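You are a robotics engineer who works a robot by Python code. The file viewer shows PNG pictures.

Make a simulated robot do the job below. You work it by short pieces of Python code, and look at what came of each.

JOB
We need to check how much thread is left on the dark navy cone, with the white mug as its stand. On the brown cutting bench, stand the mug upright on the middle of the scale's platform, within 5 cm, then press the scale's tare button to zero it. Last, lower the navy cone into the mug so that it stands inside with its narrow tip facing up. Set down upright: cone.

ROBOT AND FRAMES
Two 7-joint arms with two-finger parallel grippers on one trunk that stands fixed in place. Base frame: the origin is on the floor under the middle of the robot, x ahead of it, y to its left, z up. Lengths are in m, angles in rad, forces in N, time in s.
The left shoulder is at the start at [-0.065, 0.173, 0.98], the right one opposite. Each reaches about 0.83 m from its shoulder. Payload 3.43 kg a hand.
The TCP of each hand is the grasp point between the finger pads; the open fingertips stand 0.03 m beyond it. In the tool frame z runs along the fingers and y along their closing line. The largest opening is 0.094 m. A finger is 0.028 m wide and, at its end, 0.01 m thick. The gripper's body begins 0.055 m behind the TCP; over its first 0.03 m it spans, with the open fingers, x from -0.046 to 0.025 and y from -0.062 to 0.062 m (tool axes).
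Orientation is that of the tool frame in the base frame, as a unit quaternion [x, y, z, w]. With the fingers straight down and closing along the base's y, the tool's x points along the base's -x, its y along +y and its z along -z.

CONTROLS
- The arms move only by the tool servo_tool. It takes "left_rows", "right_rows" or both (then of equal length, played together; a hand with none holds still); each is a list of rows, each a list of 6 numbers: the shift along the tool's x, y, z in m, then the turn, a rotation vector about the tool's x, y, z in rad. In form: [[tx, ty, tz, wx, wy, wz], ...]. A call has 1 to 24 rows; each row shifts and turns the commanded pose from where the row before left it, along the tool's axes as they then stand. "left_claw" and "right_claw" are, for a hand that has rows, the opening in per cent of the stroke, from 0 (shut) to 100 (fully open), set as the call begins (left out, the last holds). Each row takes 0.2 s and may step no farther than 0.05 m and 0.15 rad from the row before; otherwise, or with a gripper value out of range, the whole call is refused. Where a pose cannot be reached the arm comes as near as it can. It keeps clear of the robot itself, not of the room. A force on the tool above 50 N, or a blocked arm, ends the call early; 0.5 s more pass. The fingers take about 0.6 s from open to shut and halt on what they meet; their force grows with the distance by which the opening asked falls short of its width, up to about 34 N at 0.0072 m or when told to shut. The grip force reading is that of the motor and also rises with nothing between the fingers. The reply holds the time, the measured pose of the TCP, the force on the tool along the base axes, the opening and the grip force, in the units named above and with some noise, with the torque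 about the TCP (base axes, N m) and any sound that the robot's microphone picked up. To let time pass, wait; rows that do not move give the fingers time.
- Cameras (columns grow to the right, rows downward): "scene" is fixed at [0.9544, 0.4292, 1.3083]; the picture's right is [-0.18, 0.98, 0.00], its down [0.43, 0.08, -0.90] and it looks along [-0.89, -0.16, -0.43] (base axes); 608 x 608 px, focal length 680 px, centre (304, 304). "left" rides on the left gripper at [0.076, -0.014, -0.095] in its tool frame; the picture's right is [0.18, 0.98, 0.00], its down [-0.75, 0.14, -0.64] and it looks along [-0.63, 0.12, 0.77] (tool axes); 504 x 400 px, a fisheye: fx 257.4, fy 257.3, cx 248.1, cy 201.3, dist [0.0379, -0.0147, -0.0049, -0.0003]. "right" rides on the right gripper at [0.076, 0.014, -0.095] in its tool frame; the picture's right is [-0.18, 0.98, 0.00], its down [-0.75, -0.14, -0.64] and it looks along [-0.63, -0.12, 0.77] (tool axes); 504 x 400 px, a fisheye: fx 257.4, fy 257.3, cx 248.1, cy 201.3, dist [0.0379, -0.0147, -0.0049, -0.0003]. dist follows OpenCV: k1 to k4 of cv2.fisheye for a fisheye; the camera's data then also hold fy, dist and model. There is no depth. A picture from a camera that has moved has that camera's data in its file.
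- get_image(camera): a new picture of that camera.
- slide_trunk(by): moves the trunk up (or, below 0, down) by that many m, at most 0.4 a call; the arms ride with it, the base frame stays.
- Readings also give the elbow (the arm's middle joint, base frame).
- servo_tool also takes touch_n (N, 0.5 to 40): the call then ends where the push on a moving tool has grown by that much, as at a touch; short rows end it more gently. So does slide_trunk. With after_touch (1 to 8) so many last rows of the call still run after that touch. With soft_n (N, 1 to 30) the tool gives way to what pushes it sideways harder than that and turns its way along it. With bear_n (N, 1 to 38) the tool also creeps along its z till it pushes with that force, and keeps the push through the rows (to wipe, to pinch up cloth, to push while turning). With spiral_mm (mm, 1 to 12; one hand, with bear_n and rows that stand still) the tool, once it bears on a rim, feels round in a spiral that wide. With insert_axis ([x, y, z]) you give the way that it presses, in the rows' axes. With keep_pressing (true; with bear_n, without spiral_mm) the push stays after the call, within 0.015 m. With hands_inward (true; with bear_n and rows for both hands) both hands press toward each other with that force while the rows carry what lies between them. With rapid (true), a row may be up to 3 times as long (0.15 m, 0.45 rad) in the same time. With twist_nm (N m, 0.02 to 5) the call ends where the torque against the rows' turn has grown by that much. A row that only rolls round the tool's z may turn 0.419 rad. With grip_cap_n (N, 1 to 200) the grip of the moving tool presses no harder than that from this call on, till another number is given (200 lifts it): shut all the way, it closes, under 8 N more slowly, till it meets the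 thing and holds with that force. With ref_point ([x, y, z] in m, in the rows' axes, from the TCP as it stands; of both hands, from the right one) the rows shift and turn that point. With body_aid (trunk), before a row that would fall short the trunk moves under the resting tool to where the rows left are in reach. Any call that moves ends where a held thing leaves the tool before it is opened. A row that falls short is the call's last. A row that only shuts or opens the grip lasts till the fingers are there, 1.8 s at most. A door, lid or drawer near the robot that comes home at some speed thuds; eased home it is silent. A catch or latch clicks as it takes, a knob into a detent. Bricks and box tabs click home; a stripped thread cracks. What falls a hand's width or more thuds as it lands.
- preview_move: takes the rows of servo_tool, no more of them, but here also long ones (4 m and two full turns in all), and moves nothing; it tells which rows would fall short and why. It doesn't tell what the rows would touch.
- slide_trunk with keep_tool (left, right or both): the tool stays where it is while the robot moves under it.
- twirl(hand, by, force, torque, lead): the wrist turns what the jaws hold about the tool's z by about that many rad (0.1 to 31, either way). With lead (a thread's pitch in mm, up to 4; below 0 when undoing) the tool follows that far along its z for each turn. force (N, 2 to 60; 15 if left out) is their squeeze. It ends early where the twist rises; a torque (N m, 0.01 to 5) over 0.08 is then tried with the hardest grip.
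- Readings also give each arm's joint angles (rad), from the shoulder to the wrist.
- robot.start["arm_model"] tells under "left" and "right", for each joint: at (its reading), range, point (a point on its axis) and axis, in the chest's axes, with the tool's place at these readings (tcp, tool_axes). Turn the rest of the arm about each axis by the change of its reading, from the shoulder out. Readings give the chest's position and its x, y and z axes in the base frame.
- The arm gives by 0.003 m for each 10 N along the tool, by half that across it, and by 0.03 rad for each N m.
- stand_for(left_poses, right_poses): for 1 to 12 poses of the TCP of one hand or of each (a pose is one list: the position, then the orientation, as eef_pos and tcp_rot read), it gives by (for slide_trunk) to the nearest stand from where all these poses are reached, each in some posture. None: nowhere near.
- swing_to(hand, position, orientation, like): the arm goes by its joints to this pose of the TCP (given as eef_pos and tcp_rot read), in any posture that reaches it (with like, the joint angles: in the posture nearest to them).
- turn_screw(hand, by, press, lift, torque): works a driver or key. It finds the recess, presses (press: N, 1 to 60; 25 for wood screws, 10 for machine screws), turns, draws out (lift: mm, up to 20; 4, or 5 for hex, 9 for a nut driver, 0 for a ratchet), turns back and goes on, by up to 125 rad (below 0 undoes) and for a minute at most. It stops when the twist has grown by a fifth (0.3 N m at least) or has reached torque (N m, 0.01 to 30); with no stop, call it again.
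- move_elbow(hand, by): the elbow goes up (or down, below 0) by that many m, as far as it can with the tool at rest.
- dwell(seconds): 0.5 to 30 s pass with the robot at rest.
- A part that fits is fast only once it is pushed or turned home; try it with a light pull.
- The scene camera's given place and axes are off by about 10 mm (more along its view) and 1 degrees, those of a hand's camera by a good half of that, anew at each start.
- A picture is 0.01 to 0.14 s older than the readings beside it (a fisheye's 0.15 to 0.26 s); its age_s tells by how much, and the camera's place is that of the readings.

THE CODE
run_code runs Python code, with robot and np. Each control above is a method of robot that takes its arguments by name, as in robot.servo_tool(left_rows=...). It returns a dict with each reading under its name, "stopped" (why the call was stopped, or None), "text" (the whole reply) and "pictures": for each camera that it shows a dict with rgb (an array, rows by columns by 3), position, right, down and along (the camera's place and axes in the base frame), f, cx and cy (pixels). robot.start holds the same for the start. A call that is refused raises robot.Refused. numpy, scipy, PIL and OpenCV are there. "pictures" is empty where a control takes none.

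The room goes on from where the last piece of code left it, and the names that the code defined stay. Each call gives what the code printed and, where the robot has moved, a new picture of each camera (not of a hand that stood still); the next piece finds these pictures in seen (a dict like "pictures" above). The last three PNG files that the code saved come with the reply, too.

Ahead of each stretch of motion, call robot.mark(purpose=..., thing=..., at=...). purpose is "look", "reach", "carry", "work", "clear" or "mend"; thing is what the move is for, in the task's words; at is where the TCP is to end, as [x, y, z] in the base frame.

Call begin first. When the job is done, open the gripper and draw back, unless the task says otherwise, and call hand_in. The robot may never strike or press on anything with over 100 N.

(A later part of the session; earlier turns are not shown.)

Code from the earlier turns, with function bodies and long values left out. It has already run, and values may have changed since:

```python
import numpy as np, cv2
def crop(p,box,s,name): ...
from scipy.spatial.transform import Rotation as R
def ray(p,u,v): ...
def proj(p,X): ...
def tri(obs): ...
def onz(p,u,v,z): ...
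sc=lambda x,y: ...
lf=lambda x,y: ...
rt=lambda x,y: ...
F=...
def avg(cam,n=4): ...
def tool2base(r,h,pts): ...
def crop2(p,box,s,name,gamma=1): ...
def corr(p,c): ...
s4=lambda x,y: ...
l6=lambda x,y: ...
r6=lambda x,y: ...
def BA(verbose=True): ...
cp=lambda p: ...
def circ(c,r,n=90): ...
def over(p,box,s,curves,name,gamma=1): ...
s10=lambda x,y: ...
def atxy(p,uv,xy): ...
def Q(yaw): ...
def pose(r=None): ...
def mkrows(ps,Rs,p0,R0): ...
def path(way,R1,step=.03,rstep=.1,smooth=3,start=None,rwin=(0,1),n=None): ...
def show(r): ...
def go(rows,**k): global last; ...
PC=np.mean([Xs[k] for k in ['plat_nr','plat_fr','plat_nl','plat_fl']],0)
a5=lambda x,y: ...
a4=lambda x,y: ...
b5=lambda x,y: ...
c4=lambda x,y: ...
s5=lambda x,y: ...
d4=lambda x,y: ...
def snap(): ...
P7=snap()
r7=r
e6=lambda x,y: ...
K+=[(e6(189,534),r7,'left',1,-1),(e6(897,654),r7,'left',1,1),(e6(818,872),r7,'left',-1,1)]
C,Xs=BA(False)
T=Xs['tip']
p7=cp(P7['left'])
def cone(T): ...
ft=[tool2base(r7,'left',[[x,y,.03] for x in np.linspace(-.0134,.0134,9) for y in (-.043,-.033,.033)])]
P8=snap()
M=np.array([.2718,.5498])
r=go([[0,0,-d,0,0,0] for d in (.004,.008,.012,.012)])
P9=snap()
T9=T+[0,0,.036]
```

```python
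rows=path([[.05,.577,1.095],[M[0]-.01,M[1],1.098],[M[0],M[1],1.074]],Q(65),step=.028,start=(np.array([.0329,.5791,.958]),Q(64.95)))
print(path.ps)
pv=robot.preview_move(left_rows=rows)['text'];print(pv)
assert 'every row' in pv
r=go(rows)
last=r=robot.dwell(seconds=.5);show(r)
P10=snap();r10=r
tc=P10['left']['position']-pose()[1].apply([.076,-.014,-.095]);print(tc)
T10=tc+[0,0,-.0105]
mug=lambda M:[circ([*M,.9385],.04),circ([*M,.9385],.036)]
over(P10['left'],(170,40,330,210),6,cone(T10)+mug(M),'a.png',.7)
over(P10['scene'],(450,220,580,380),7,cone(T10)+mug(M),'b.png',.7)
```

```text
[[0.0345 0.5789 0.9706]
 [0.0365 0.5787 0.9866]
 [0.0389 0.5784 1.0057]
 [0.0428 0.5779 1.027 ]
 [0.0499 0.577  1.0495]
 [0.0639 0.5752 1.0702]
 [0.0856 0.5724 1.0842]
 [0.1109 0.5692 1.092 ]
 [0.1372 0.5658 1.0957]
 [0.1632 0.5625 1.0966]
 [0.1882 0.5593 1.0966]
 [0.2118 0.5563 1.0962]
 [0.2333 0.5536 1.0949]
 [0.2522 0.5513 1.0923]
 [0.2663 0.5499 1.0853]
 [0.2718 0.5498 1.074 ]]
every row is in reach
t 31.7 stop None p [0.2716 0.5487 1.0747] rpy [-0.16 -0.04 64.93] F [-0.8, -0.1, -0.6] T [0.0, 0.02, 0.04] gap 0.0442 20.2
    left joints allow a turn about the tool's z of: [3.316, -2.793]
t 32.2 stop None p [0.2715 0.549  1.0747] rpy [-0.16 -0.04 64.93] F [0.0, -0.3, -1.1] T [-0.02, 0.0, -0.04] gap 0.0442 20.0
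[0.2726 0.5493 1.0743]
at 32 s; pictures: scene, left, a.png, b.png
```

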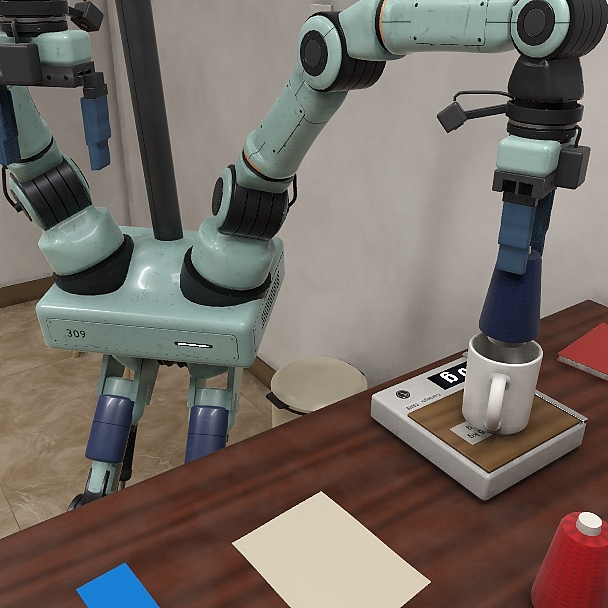

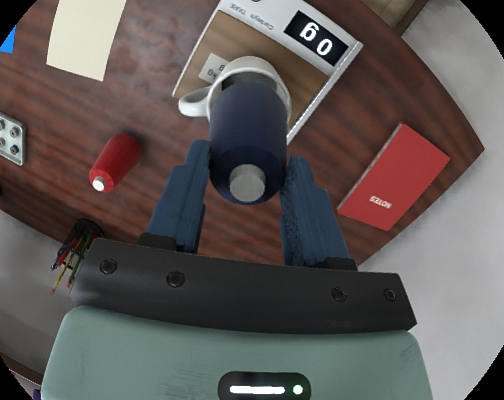

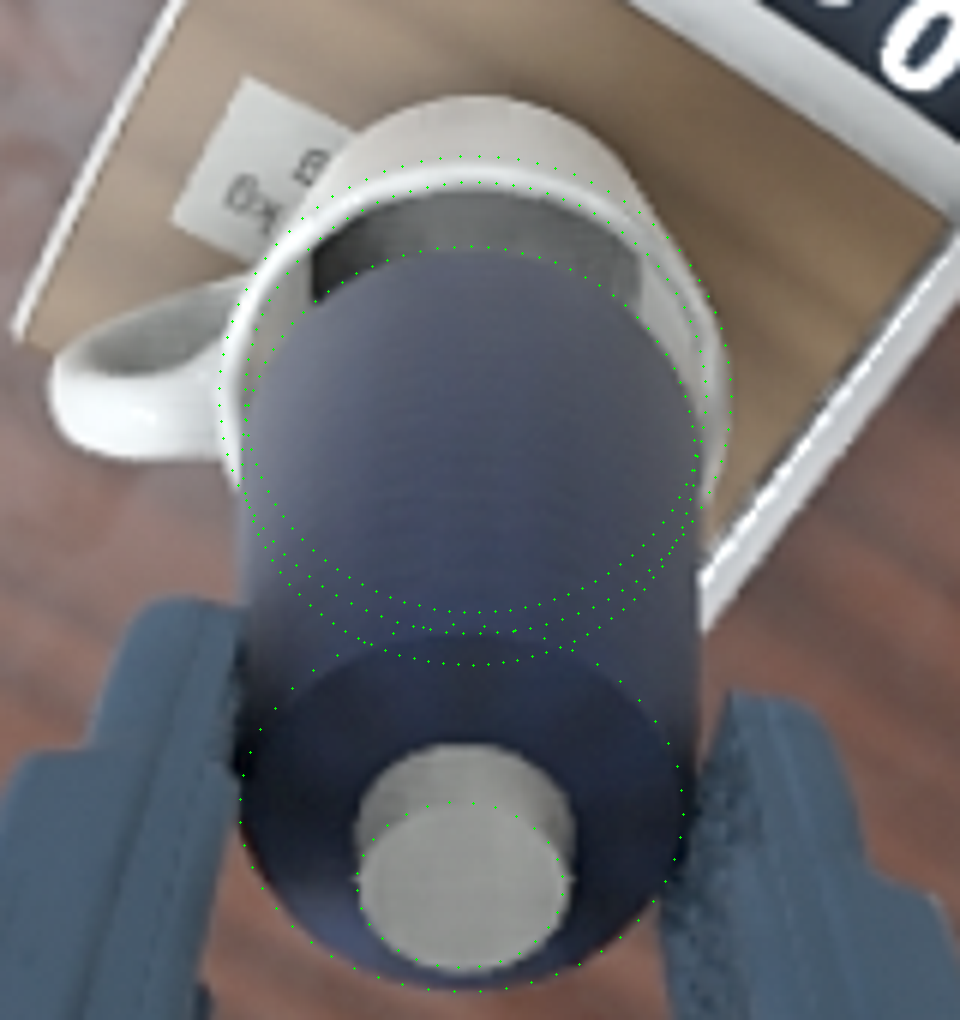

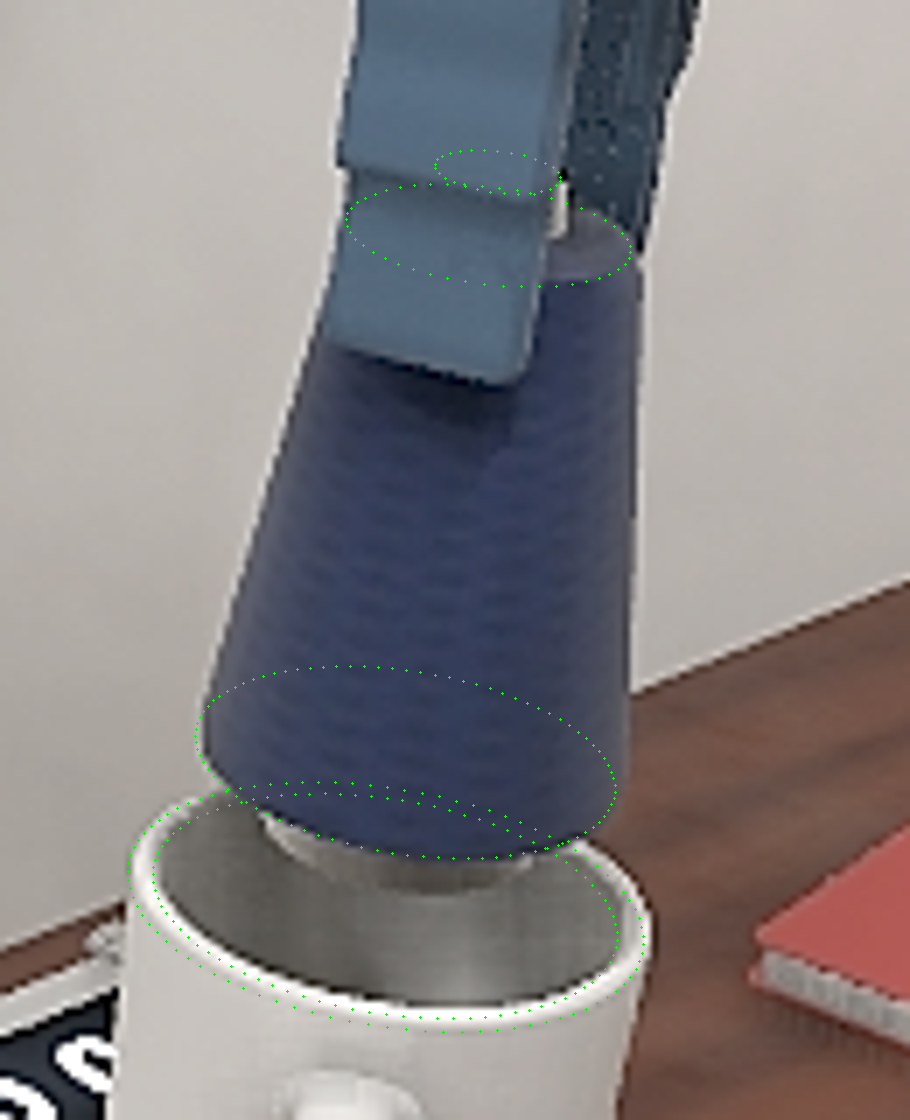

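```python
zs=1.0745-np.cumsum([.01]*9+[.002]*2+[.0015]*8)
rows=mkrows([np.array([.272,.5492,z]) for z in zs],[Q(64.95)]*len(zs),np.array([.272,.5495,1.0745]),R.from_euler('x',-.1,degrees=True)*Q(64.95))
r=go(rows,touch_n=2.5)
P11=snap();r11=r
crop2(P11['left'],(130,0,400,260),4,'a.png',.7)
crop2(P11['scene'],(420,270,590,450),6,'b.png',.7)
```

```text
t 38.0 stop stopped in row 17 (left hand): the force on the tool changed by as much as was asked; the commanded pose now lies on the row's line, as far along as the tool got p [0.2719 0.5499 0.9743] rpy [ 0.26 -0.44 64.99] F [-0.2, 0.3, 0.4] T [0.02, -0.05, 0.0] gap 0.0442 19.9
    left joints allow a turn about the tool's z of: [3.316, -2.793]
    stopped in row 17 (left hand): the force on the tool changed by as much as was asked; the commanded pose now lies on the row's line, as far along as the tool got
at 38 s; pictures: scene, left, a.png, b.png
```

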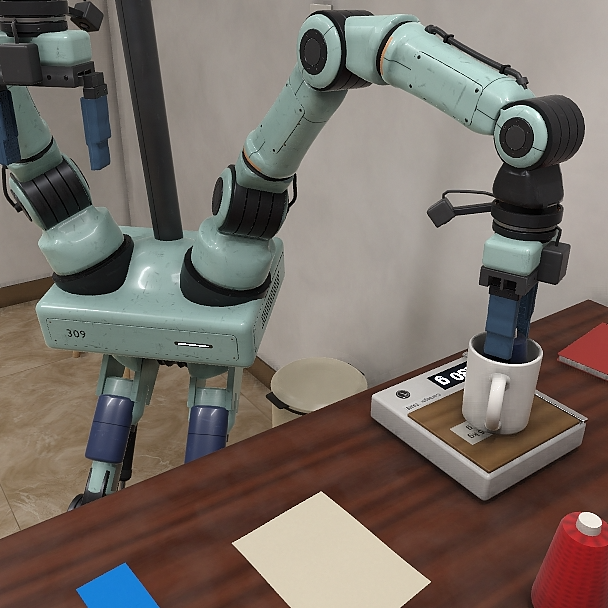

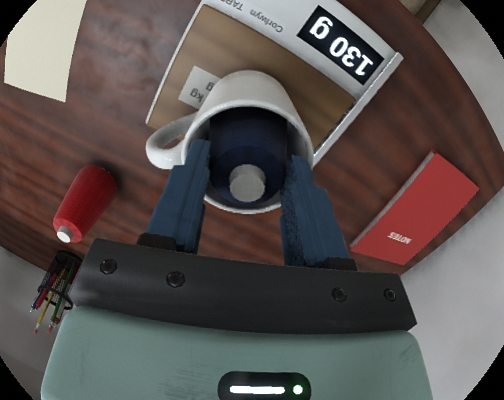

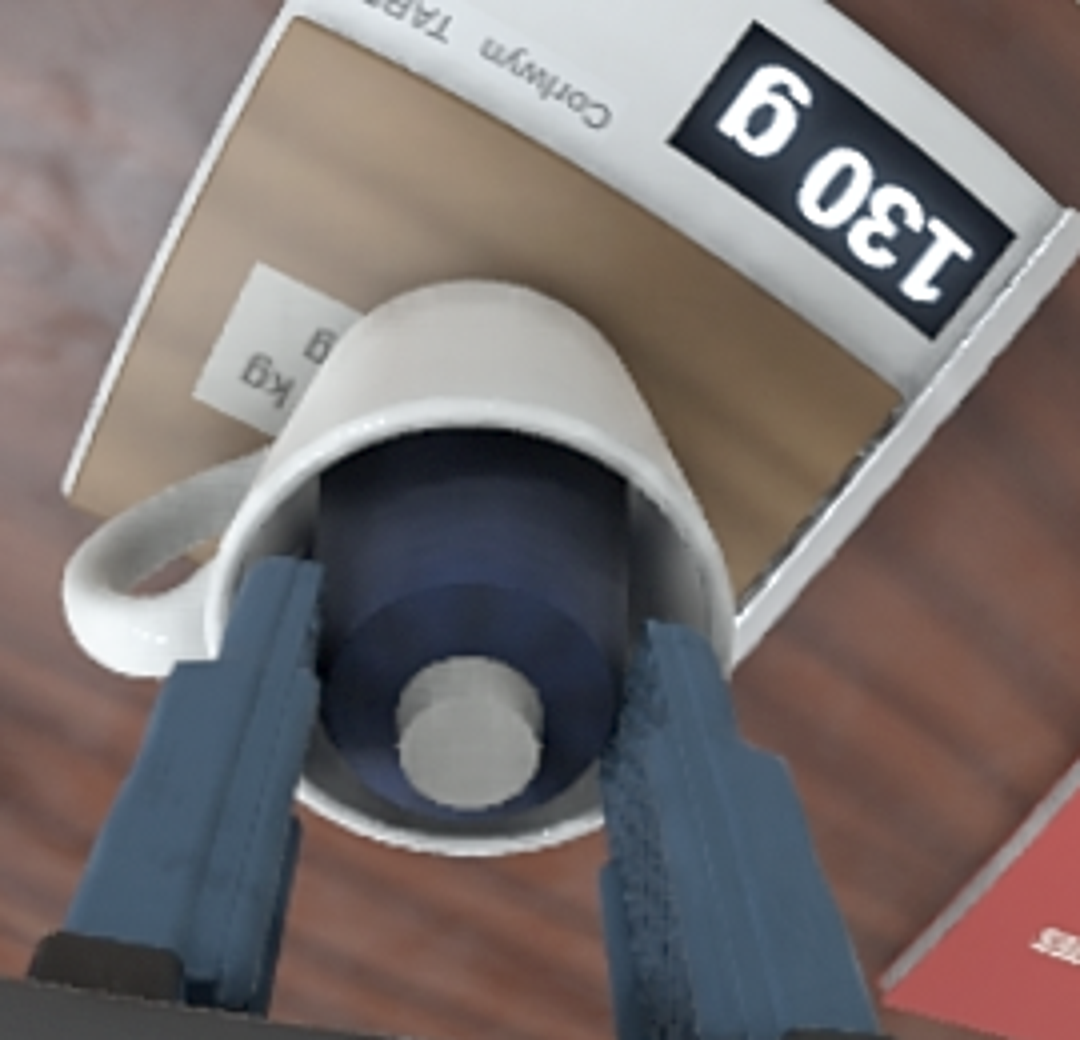

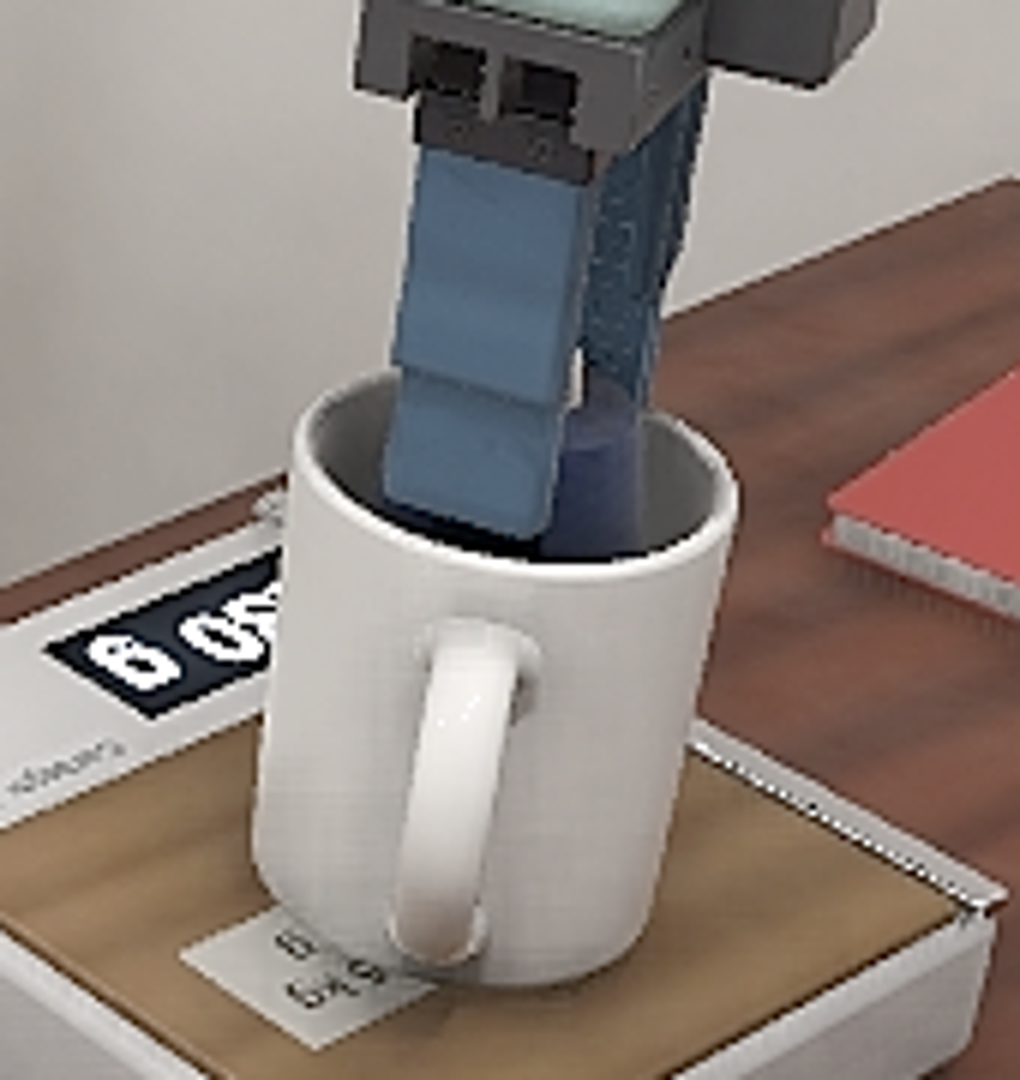

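```python
robot.mark(purpose='clear',thing='dark navy cone',at=[.245,.49,1.08])
r=go([[0]*6],left_claw=62)
assert r['left_finger_gap']>.053
r=go(path([[.272,.55,1.05],[.245,.49,1.08]],Q(65),step=.028),left_claw=100)
last=r=robot.dwell(seconds=1.0);show(r)
P12=snap()
crop2(P12['left'],(130,0,400,260),4,'a.png',.8)
over(P12['scene'],(360,270,608,510),4,[circ(PC,.05)]+mug(M)[:1],'b.png',.8)
```

```text
t 38.5 stop None p [0.2719 0.5498 0.9742] rpy [ 0.26 -0.44 64.99] F [-0.3, 0.3, 0.7] T [0.0, -0.01, -0.04] gap 0.0582 0.0
    left joints allow a turn about the tool's z of: [3.316, -2.793]
t 40.4 stop None p [0.244  0.4903 1.08  ] rpy [ 0.  0. 65.] F [-0.5, -0.4, 0.5] T [-0.01, 0.01, 0.0] gap 0.0939 0.0
    left joints allow a turn about the tool's z of: [3.491, -2.443]
t 41.4 stop None p [0.2442 0.4904 1.0799] rpy [-0.19  0.12 64.99] F [0.0, 0.0, 0.4] T [0.0, -0.02, 0.01] gap 0.0939 0.1
at 41 s; pictures: scene, left, a.png, b.png
```

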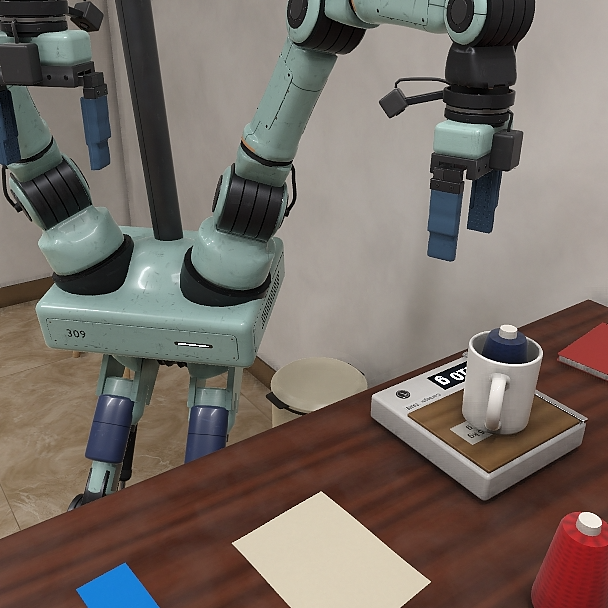

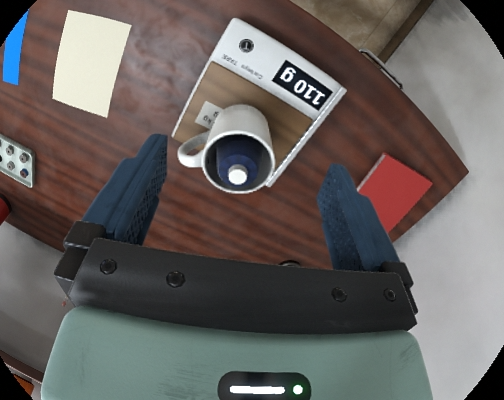

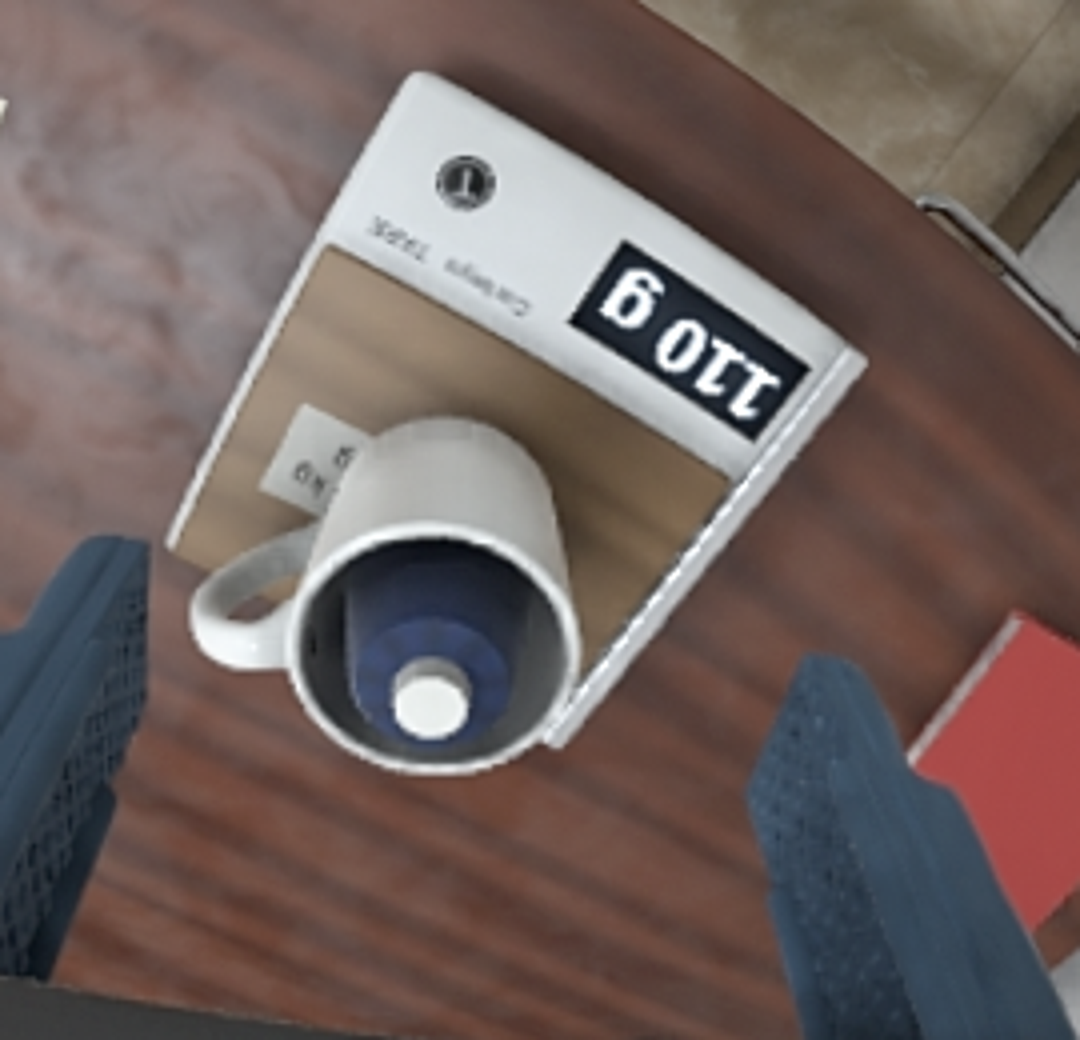

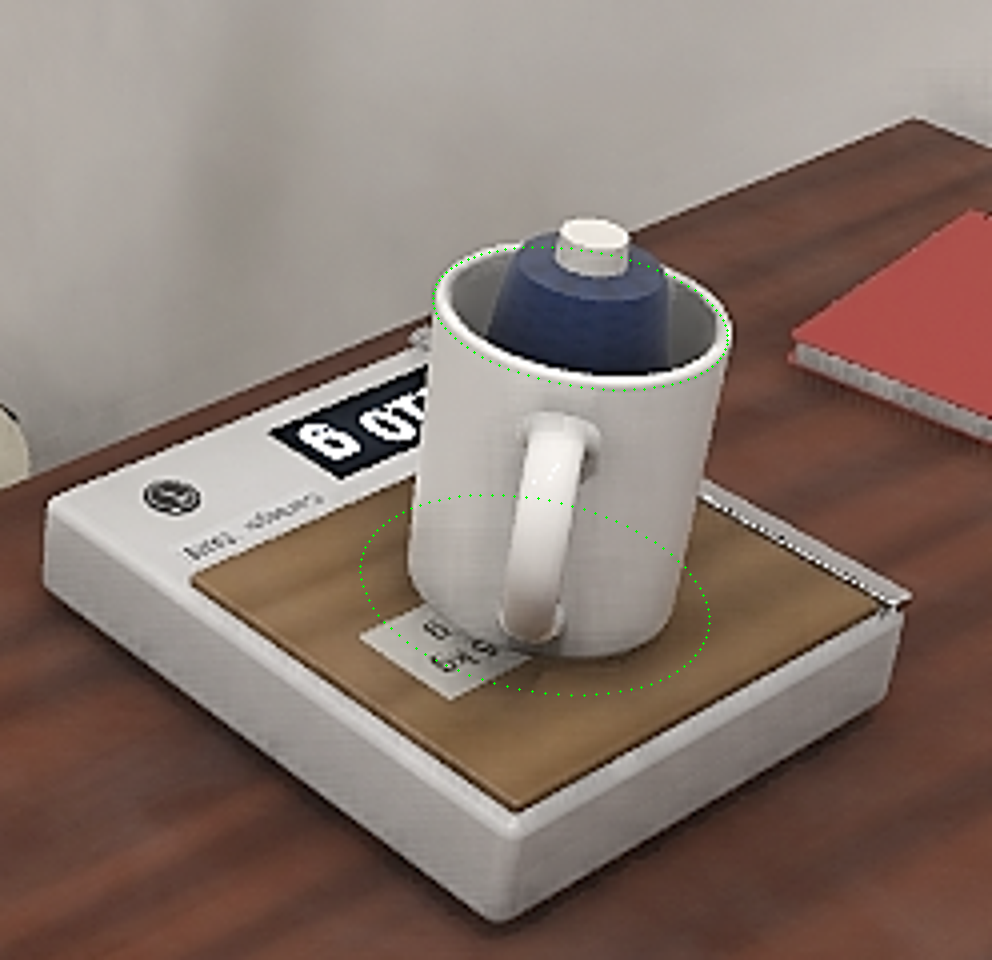

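Request:
hand_in()

```text
Handed in.
```

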